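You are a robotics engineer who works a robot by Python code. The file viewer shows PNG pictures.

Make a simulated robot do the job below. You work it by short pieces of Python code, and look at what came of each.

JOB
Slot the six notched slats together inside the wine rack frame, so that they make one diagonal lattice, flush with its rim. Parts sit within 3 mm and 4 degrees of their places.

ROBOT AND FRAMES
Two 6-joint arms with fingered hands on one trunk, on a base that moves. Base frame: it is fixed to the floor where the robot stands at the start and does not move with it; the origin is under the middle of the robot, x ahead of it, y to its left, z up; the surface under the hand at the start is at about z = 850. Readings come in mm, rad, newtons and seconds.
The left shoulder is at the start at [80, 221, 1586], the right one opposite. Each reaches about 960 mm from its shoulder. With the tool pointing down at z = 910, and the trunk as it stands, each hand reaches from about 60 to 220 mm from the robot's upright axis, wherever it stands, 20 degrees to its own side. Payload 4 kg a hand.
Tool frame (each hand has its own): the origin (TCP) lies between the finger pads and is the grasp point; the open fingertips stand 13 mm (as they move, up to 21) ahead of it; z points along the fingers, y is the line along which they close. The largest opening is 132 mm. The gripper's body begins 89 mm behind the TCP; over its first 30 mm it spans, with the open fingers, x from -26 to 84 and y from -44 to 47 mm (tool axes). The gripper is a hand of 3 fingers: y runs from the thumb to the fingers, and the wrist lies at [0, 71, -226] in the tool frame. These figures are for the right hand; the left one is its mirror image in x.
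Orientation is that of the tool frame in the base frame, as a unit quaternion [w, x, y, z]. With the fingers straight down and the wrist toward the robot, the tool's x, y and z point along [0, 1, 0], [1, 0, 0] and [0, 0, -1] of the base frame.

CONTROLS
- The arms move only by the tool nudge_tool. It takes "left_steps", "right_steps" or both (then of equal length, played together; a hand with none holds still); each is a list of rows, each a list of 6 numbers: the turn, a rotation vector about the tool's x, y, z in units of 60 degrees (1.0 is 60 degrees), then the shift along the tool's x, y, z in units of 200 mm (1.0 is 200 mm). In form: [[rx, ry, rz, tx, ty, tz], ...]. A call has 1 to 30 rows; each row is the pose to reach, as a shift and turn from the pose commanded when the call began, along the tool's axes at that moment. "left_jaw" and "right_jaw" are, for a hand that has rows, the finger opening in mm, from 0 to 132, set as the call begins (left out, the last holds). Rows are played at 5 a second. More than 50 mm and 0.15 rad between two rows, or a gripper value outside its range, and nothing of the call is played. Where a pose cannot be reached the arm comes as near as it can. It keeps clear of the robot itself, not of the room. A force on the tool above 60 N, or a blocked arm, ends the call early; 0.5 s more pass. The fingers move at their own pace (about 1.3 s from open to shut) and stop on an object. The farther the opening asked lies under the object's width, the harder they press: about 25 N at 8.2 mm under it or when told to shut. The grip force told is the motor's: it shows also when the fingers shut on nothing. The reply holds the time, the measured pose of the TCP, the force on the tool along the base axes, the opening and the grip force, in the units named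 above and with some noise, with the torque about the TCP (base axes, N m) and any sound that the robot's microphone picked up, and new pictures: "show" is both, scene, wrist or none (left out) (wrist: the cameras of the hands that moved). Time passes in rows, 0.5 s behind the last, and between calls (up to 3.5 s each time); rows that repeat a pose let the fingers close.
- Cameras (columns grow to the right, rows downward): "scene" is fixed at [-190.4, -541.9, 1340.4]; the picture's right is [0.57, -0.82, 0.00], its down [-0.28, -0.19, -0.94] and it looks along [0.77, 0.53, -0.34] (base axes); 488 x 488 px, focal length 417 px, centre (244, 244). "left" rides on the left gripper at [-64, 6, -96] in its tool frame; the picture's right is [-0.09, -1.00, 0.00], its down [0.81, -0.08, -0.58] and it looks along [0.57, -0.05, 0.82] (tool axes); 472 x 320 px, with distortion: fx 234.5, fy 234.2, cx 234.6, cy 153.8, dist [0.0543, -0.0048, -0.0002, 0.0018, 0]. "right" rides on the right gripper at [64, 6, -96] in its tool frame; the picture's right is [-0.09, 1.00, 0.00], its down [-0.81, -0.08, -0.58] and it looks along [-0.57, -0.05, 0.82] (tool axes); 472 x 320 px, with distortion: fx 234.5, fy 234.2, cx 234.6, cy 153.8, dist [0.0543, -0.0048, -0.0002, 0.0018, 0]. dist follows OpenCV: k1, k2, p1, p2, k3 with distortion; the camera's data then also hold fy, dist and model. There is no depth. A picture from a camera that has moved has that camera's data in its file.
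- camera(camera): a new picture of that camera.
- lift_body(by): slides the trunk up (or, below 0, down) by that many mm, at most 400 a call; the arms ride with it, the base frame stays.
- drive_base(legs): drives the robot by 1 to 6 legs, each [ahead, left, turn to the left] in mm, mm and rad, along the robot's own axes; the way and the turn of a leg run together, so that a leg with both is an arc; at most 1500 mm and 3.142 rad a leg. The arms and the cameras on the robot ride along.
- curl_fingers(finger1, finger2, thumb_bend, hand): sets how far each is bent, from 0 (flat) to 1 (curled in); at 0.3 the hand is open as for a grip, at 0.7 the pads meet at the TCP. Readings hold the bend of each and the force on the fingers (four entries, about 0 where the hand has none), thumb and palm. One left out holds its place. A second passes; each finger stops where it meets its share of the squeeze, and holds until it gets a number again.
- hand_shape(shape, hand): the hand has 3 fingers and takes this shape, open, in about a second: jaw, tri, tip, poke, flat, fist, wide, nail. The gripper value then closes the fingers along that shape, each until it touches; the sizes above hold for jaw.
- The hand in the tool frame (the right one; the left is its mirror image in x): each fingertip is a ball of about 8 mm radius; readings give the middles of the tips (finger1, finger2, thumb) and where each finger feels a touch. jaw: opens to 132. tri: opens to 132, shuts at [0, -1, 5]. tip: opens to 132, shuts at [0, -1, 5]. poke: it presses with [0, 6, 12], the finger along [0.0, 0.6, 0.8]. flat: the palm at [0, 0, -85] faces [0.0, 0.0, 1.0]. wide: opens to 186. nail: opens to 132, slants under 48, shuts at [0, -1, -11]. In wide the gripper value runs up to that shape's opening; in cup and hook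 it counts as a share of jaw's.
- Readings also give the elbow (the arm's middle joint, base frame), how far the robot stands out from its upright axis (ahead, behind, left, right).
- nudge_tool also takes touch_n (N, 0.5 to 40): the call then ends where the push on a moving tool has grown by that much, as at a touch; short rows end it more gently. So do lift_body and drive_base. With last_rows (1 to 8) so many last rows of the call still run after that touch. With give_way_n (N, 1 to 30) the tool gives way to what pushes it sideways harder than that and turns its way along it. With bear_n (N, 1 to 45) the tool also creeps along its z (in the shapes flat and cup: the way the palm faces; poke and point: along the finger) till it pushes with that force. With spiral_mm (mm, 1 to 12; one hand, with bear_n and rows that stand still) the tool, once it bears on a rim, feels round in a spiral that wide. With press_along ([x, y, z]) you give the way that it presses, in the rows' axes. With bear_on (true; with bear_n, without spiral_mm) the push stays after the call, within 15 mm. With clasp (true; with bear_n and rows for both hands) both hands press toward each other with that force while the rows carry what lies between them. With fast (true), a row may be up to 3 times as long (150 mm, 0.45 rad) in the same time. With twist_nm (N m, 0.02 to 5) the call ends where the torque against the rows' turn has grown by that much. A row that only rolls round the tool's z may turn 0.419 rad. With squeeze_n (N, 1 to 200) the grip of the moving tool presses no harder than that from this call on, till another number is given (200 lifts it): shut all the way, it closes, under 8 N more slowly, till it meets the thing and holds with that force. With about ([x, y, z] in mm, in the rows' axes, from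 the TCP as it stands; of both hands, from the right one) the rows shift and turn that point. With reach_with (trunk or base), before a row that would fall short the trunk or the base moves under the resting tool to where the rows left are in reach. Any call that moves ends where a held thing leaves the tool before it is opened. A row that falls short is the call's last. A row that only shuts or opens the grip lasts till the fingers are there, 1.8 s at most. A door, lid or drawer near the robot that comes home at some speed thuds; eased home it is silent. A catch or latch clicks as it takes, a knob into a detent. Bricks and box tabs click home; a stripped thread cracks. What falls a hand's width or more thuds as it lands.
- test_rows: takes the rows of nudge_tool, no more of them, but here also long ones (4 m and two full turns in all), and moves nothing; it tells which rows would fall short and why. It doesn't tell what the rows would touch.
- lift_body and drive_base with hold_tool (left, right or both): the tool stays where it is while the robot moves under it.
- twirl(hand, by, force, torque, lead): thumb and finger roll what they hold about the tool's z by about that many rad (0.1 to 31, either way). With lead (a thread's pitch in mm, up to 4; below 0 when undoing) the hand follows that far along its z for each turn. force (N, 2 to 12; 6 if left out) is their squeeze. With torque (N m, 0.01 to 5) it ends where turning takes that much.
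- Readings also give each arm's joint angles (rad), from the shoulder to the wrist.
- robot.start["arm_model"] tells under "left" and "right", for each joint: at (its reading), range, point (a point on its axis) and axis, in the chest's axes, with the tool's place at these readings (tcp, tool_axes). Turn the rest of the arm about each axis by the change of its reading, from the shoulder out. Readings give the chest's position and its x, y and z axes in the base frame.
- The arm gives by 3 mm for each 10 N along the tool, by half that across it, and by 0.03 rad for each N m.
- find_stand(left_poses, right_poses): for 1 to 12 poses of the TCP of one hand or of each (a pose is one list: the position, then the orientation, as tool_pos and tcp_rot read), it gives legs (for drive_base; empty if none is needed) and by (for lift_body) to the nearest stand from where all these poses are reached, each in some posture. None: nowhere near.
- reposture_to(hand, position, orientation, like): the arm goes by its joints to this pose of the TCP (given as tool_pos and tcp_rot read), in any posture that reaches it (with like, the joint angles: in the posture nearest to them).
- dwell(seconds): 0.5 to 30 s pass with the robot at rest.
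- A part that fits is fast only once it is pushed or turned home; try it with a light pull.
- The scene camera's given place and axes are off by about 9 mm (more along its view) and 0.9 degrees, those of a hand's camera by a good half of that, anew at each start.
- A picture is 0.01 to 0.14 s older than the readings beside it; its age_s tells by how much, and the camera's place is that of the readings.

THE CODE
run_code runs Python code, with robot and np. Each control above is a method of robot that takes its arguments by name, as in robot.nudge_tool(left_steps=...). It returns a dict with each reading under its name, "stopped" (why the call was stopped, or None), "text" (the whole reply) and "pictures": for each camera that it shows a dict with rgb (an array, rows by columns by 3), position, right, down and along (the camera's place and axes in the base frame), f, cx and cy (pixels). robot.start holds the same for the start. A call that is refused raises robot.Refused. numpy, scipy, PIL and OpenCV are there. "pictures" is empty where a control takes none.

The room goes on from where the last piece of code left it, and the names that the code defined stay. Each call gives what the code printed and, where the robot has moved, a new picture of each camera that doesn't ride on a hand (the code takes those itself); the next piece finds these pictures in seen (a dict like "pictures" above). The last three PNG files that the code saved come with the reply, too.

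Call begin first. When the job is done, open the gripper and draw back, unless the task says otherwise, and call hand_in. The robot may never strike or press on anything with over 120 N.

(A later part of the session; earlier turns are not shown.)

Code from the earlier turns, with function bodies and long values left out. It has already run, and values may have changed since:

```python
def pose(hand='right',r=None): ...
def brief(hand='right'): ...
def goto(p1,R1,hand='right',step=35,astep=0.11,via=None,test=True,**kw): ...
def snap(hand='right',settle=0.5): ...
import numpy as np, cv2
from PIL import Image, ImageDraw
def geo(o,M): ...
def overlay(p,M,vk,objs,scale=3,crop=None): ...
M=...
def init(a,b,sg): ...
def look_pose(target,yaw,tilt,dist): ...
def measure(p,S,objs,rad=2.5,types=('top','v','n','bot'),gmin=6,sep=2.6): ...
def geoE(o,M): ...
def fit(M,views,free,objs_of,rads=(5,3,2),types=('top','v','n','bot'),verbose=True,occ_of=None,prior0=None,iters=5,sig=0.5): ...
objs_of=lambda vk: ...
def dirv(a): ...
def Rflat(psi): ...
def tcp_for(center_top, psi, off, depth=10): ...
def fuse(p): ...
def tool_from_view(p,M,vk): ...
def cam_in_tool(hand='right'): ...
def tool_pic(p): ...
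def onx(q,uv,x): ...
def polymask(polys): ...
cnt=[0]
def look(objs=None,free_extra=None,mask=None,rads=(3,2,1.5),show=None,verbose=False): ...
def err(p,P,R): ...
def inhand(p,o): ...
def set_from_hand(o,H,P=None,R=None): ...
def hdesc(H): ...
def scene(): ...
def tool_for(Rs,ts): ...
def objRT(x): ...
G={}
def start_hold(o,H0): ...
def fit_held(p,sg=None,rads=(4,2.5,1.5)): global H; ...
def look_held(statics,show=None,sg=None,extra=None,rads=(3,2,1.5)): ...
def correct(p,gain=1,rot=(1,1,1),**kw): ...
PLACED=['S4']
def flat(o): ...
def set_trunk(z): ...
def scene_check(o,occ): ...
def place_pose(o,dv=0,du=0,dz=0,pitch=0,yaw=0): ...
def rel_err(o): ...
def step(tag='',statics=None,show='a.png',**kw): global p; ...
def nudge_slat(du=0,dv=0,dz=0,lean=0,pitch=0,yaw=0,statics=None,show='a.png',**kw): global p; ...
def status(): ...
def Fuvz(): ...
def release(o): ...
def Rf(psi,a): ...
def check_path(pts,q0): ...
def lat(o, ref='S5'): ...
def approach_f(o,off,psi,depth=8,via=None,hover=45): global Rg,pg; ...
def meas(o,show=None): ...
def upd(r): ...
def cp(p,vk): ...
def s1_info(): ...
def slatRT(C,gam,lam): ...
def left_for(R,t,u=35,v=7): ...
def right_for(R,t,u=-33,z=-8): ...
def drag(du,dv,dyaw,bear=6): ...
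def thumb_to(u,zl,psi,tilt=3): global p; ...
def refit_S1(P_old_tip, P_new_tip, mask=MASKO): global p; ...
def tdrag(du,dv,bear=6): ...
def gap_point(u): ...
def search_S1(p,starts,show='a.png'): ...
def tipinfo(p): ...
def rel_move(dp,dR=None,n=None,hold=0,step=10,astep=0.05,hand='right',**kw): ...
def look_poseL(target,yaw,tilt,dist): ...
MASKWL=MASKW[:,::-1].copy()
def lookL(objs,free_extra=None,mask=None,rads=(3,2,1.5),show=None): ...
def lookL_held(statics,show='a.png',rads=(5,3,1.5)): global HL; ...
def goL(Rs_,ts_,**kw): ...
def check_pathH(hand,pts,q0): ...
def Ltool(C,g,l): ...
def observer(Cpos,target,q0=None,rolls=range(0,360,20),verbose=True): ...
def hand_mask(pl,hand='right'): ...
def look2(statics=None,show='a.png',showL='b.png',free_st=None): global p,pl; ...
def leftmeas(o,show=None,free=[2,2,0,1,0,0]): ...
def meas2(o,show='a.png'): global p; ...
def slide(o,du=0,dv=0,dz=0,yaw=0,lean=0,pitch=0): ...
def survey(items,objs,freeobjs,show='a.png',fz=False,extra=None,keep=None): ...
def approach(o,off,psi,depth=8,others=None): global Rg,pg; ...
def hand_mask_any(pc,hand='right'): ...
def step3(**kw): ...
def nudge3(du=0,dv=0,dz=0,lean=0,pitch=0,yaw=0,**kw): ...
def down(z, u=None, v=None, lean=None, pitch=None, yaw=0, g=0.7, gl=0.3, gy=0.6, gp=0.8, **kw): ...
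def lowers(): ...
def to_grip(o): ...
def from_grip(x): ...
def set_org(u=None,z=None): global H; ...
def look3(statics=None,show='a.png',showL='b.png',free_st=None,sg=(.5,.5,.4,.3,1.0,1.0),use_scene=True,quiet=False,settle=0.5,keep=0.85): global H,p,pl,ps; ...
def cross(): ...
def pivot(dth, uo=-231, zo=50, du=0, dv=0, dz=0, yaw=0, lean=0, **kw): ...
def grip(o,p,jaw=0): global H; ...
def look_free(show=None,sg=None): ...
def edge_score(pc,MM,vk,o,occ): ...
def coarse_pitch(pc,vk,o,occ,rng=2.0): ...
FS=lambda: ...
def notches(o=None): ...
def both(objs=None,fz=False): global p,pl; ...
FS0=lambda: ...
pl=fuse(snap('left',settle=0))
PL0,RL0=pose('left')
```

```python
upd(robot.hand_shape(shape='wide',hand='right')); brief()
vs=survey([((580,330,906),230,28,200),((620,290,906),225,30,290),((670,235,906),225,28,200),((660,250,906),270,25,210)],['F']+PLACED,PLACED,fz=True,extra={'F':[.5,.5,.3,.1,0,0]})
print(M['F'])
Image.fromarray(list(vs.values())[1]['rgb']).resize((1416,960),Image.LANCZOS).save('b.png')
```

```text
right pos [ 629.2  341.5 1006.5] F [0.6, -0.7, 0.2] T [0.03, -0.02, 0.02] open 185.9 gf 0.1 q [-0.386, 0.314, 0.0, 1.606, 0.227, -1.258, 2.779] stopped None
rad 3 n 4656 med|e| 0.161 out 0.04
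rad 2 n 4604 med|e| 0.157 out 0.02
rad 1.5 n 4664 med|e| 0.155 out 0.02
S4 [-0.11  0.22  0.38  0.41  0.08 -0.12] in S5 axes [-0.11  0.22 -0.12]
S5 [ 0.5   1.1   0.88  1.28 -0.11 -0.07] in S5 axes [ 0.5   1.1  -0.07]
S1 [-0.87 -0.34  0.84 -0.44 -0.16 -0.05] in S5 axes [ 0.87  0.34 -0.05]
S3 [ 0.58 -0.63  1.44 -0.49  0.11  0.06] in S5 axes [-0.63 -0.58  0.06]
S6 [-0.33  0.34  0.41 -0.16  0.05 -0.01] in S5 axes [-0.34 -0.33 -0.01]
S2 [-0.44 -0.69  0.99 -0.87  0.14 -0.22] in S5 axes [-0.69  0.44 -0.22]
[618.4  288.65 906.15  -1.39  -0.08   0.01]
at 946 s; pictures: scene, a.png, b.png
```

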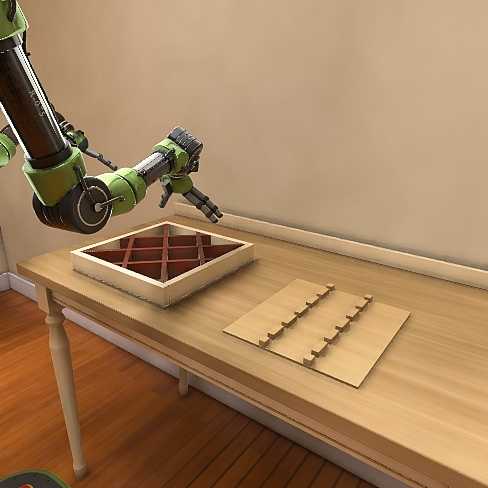

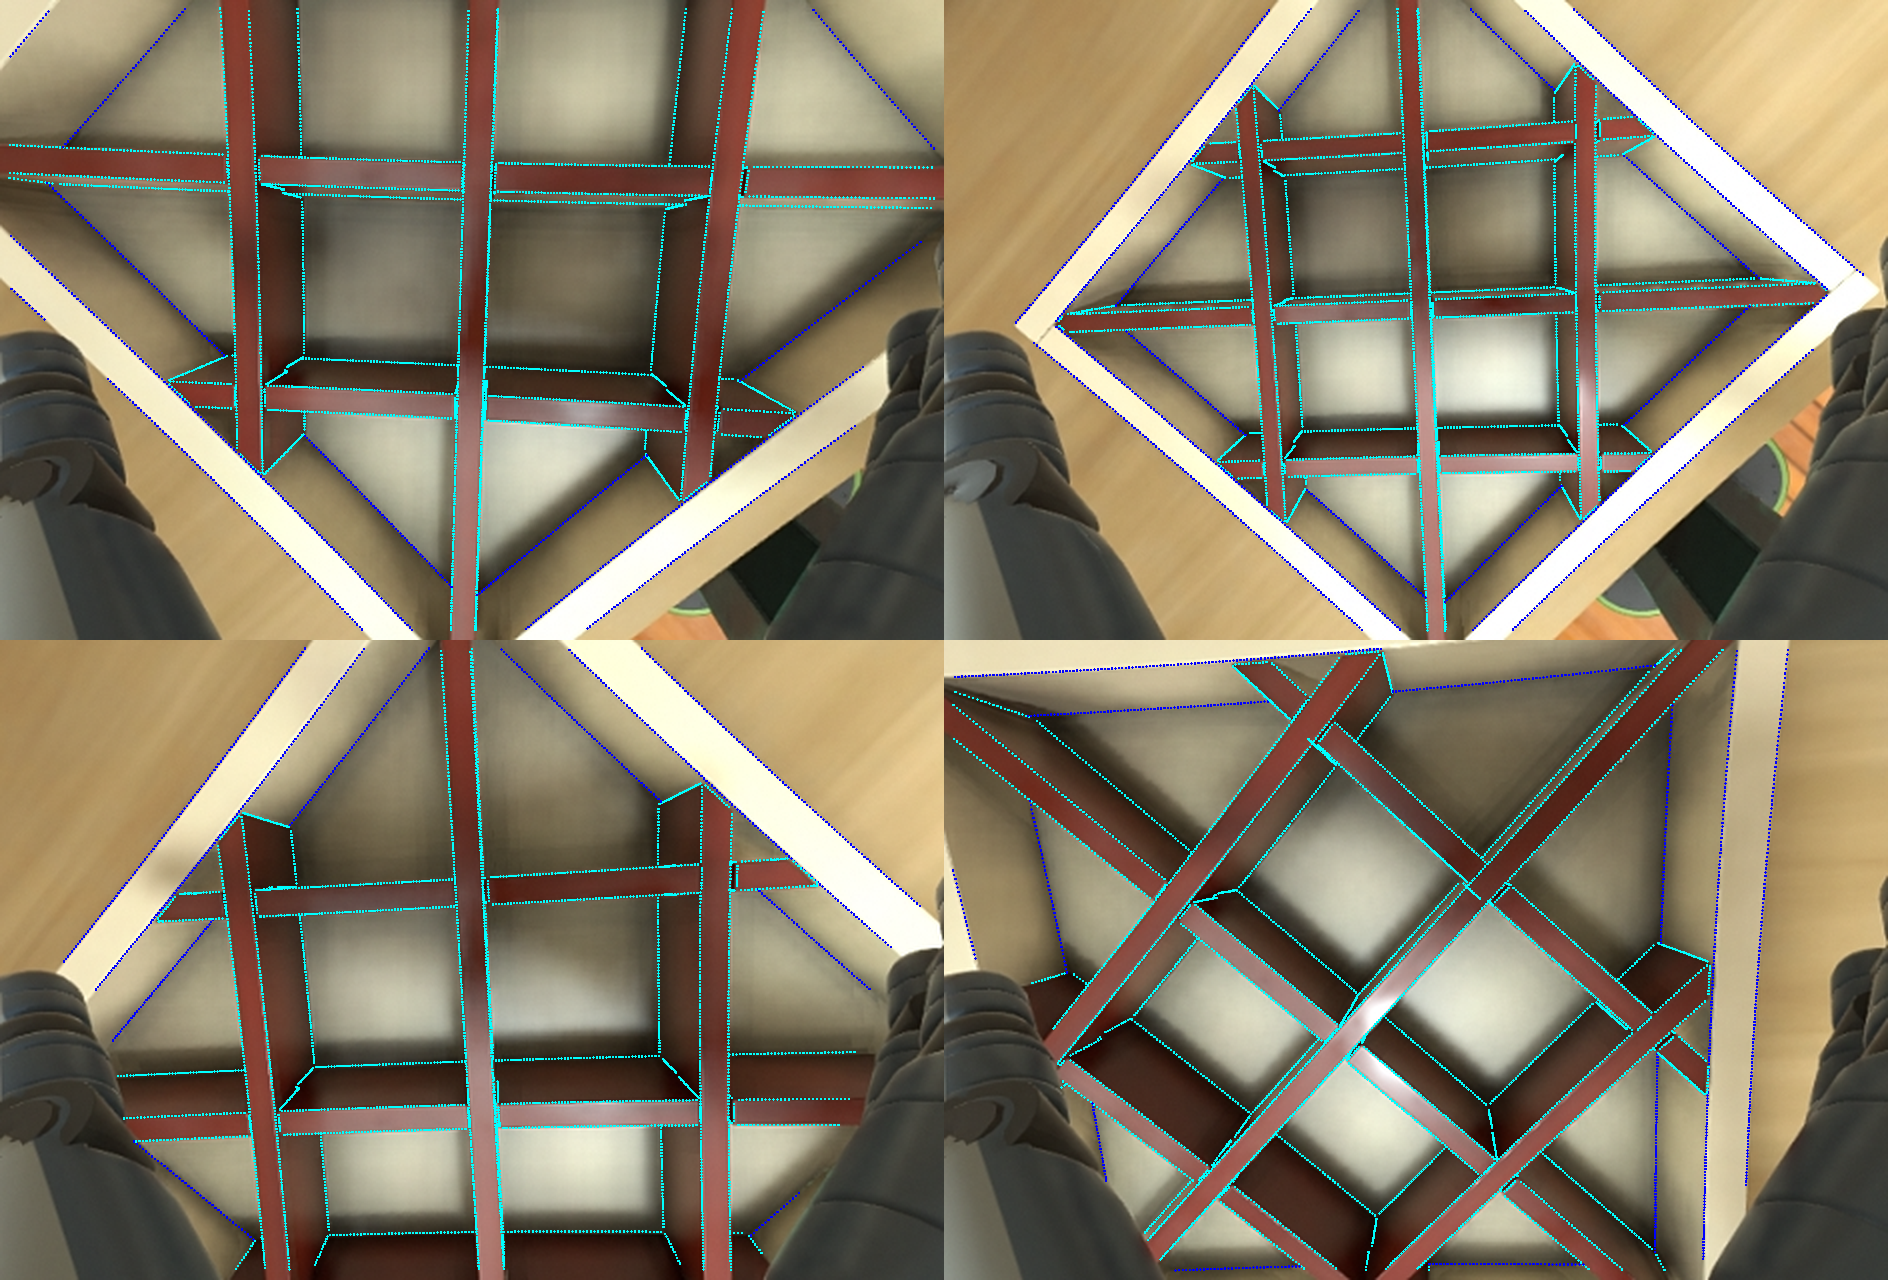

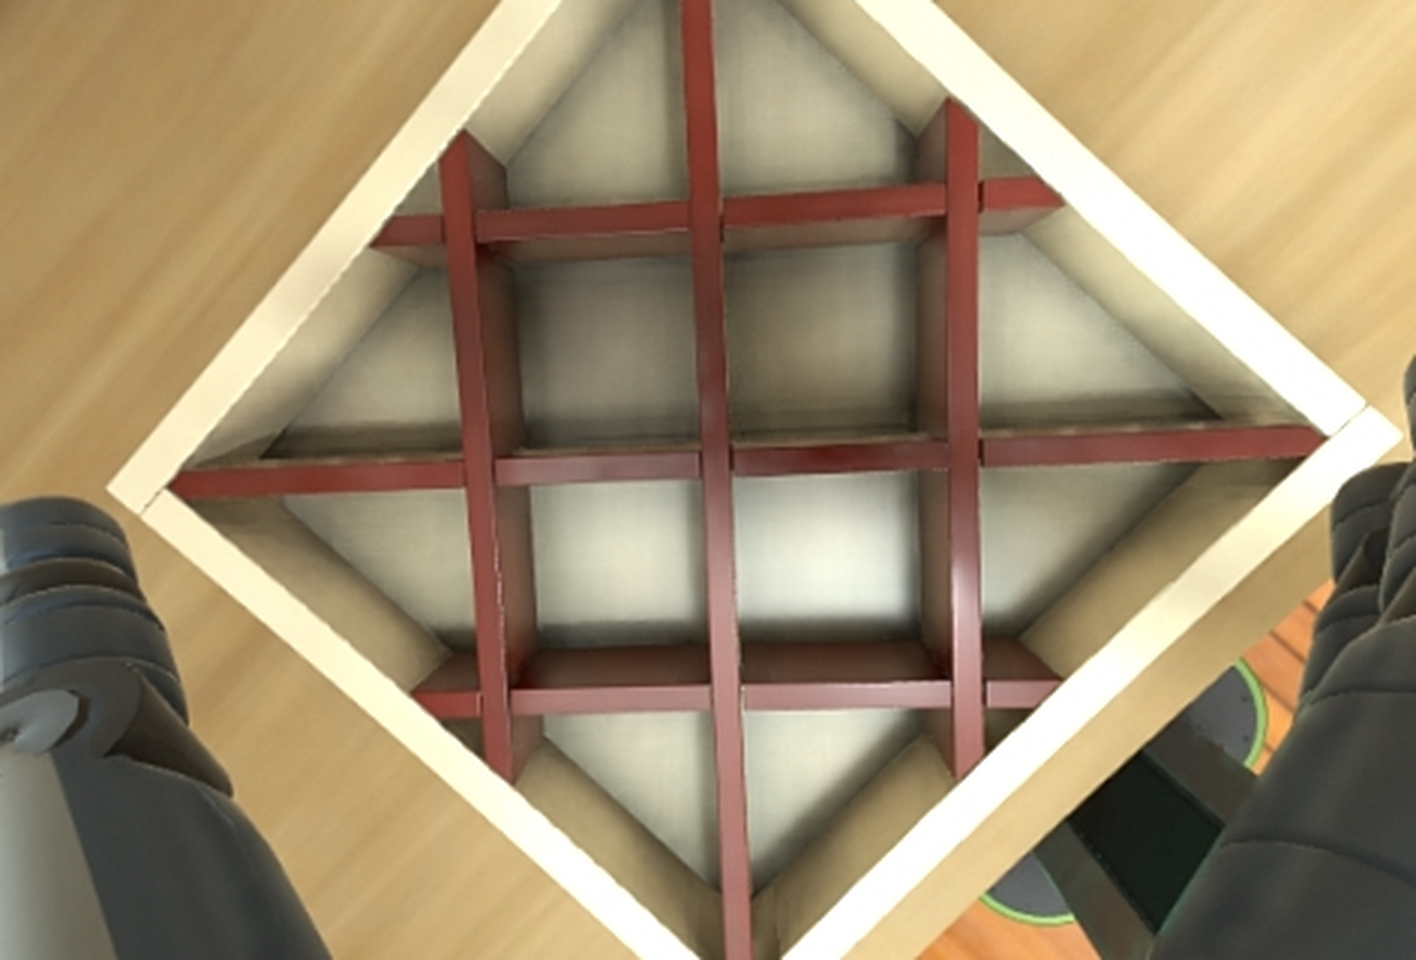

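```python
r=rel_move([-60,-90,40],step=20); brief()
ob=observer((640,600,1010),(618,289,900),rolls=(210,))
ok=False
if ob and ob[0][1]>0.15:
    R_=ob[0][3]; tips=[ob[0][2]+R_@np.array([0,s*112,-5]) for s in(-1,1)]; print(tips)
ob=observer((660,550,1080),(620,289,906),rolls=(200,))[0]
r=goto(ob[2],ob[3],hand='left',step=22,astep=0.07); brief('left')
pl=fuse(snap('left')); pl['mask']=MASKWL|hand_mask(pl); cnt[0]+=1; vl='k%d'%cnt[0]
for o in PLACED: flat(o)
v2=dict(vs); v2[vl]=pl
fr={'v_'+k:[.45,.45,.45,1.1,1.1,1.1] for k in vs}; fr['v_'+vl]=[.6,.6,.6,1.5,1.5,1.5]; fr.update({o:[2,2,2,1,1,.5] for o in PLACED})
SD,det=fit(M,v2,fr,lambda k:['F']+PLACED,rads=(3,2,1.5),verbose=False)
for o in PLACED: print(o,rel_err(o))
Image.fromarray(pl['rgb'][::-1,::-1]).resize((1416,960),Image.LANCZOS).save('b.png')
r=goto([560,620,1080],pose('left')[1],hand='left',step=22); 
upd(robot.lift_body(by=110)); upd(robot.dwell(seconds=2)); brief(); brief('left')
ps=scene(); Image.fromarray(ps['rgb'][190:330,50:280]).resize((1380,840),Image.LANCZOS).save('a.png')
```

```text
right pos [ 620.2  154.2 1039.6] F [0.6, 0.3, 0.0] T [0.02, 0.01, -0.03] open 185.7 gf 0.0 q [0.073, 0.106, 0.0, 1.918, 0.73, -1.62, 1.534] stopped None
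210 0.76 [634.32 492.4  969.12] tips [ 723.3   462.48 1030.41] [542.89 528.57 915.25] wrist [ 521.85  654.49 1100.25] [ 0.25  0.09  0.    1.5   1.27 -1.03  2.21]
[array([ 723.3 ,  462.48, 1030.41]), array([542.89, 528.57, 915.25])]
200 0.37 [ 647.09  456.34 1014.11] tips [ 742.51  412.96 1053.9 ] [550.31 503.82 983.34] wrist [ 555.31  578.04 1195.44] [ 0.06  0.16  0.    1.69  0.76 -1.09  2.63]
left pos [ 647.4  456.1 1014. ] F [0.3, 0.2, -0.6] T [-0.01, -0.01, -0.02] open 184.5 gf 0.0 q [0.052, 0.159, 0.0, 1.707, 0.757, -1.101, 2.634] stopped None
S4 [-0.18 -0.02  0.17  0.29  0.03 -0.11]
S5 [ 0.89  0.54  0.07  0.89 -0.03 -0.09]
S1 [ 0.11 -0.41 -0.23 -0.4   0.08 -0.05]
S3 [-0.15 -0.07  0.14  0.15  0.21  0.07]
S6 [-0.31  0.61  0.13  0.22  0.07 -0.03]
S2 [-0.49 -0.43  0.23 -0.23 -0.03 -0.14]
right pos [ 620.6  154.1 1127.5] F [-0.2, -0.2, -0.9] T [-0.02, 0.03, -0.01] open 185.7 gf 0.0 q [0.073, 0.106, 0.0, 1.915, 0.728, -1.618, 1.532] stopped None
left pos [ 559.1  620.7 1169.7] F [0.1, 0.0, 0.3] T [-0.04, 0.0, -0.03] open 184.5 gf 0.0 q [0.497, 0.099, 0.0, 1.976, 0.963, -1.546, 2.52] stopped None
at 957 s; pictures: scene, b.png, a.png
```

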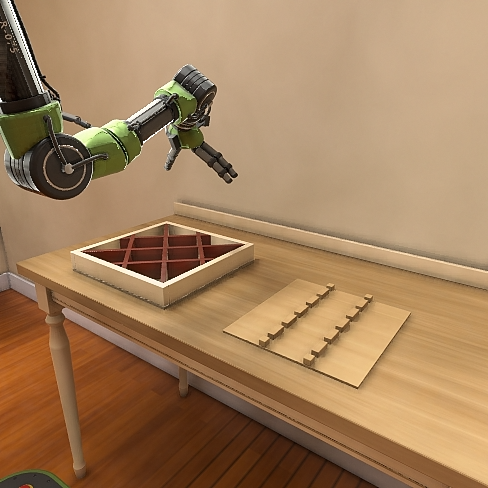

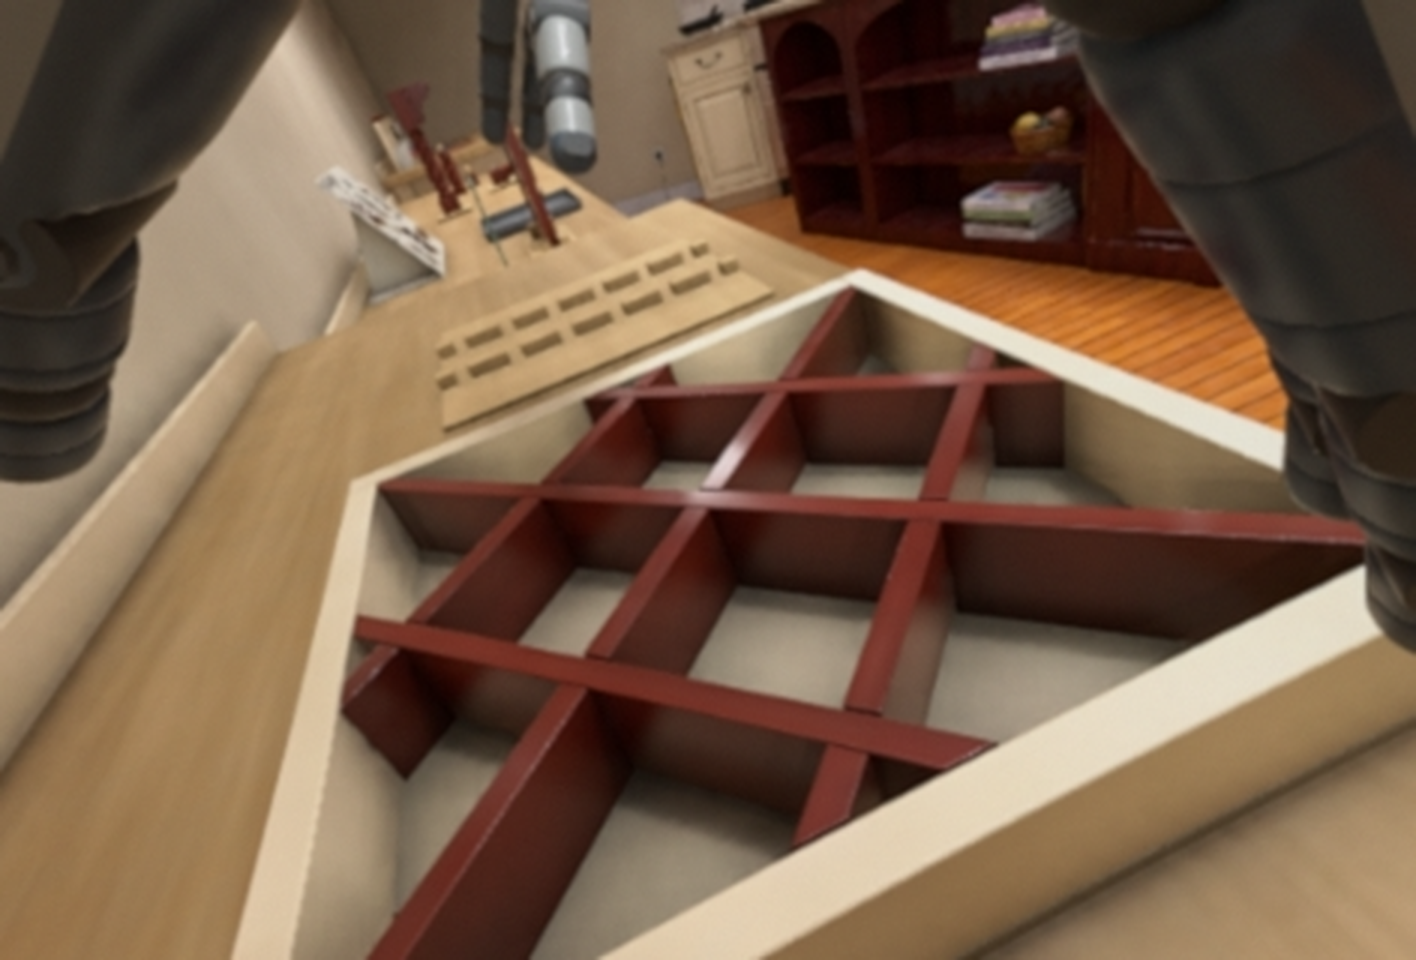

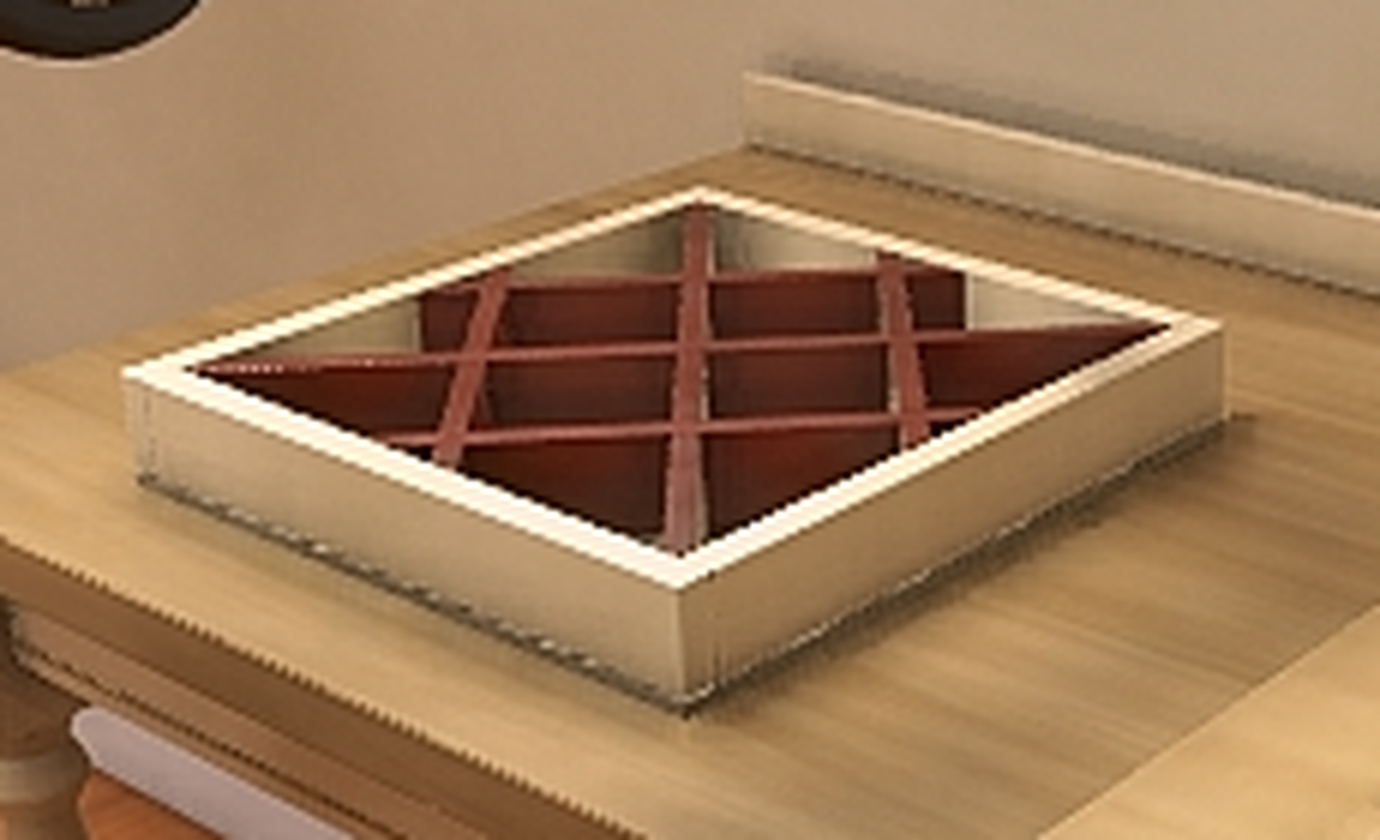

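Request:
hand_in()

```text
Handed in.
```

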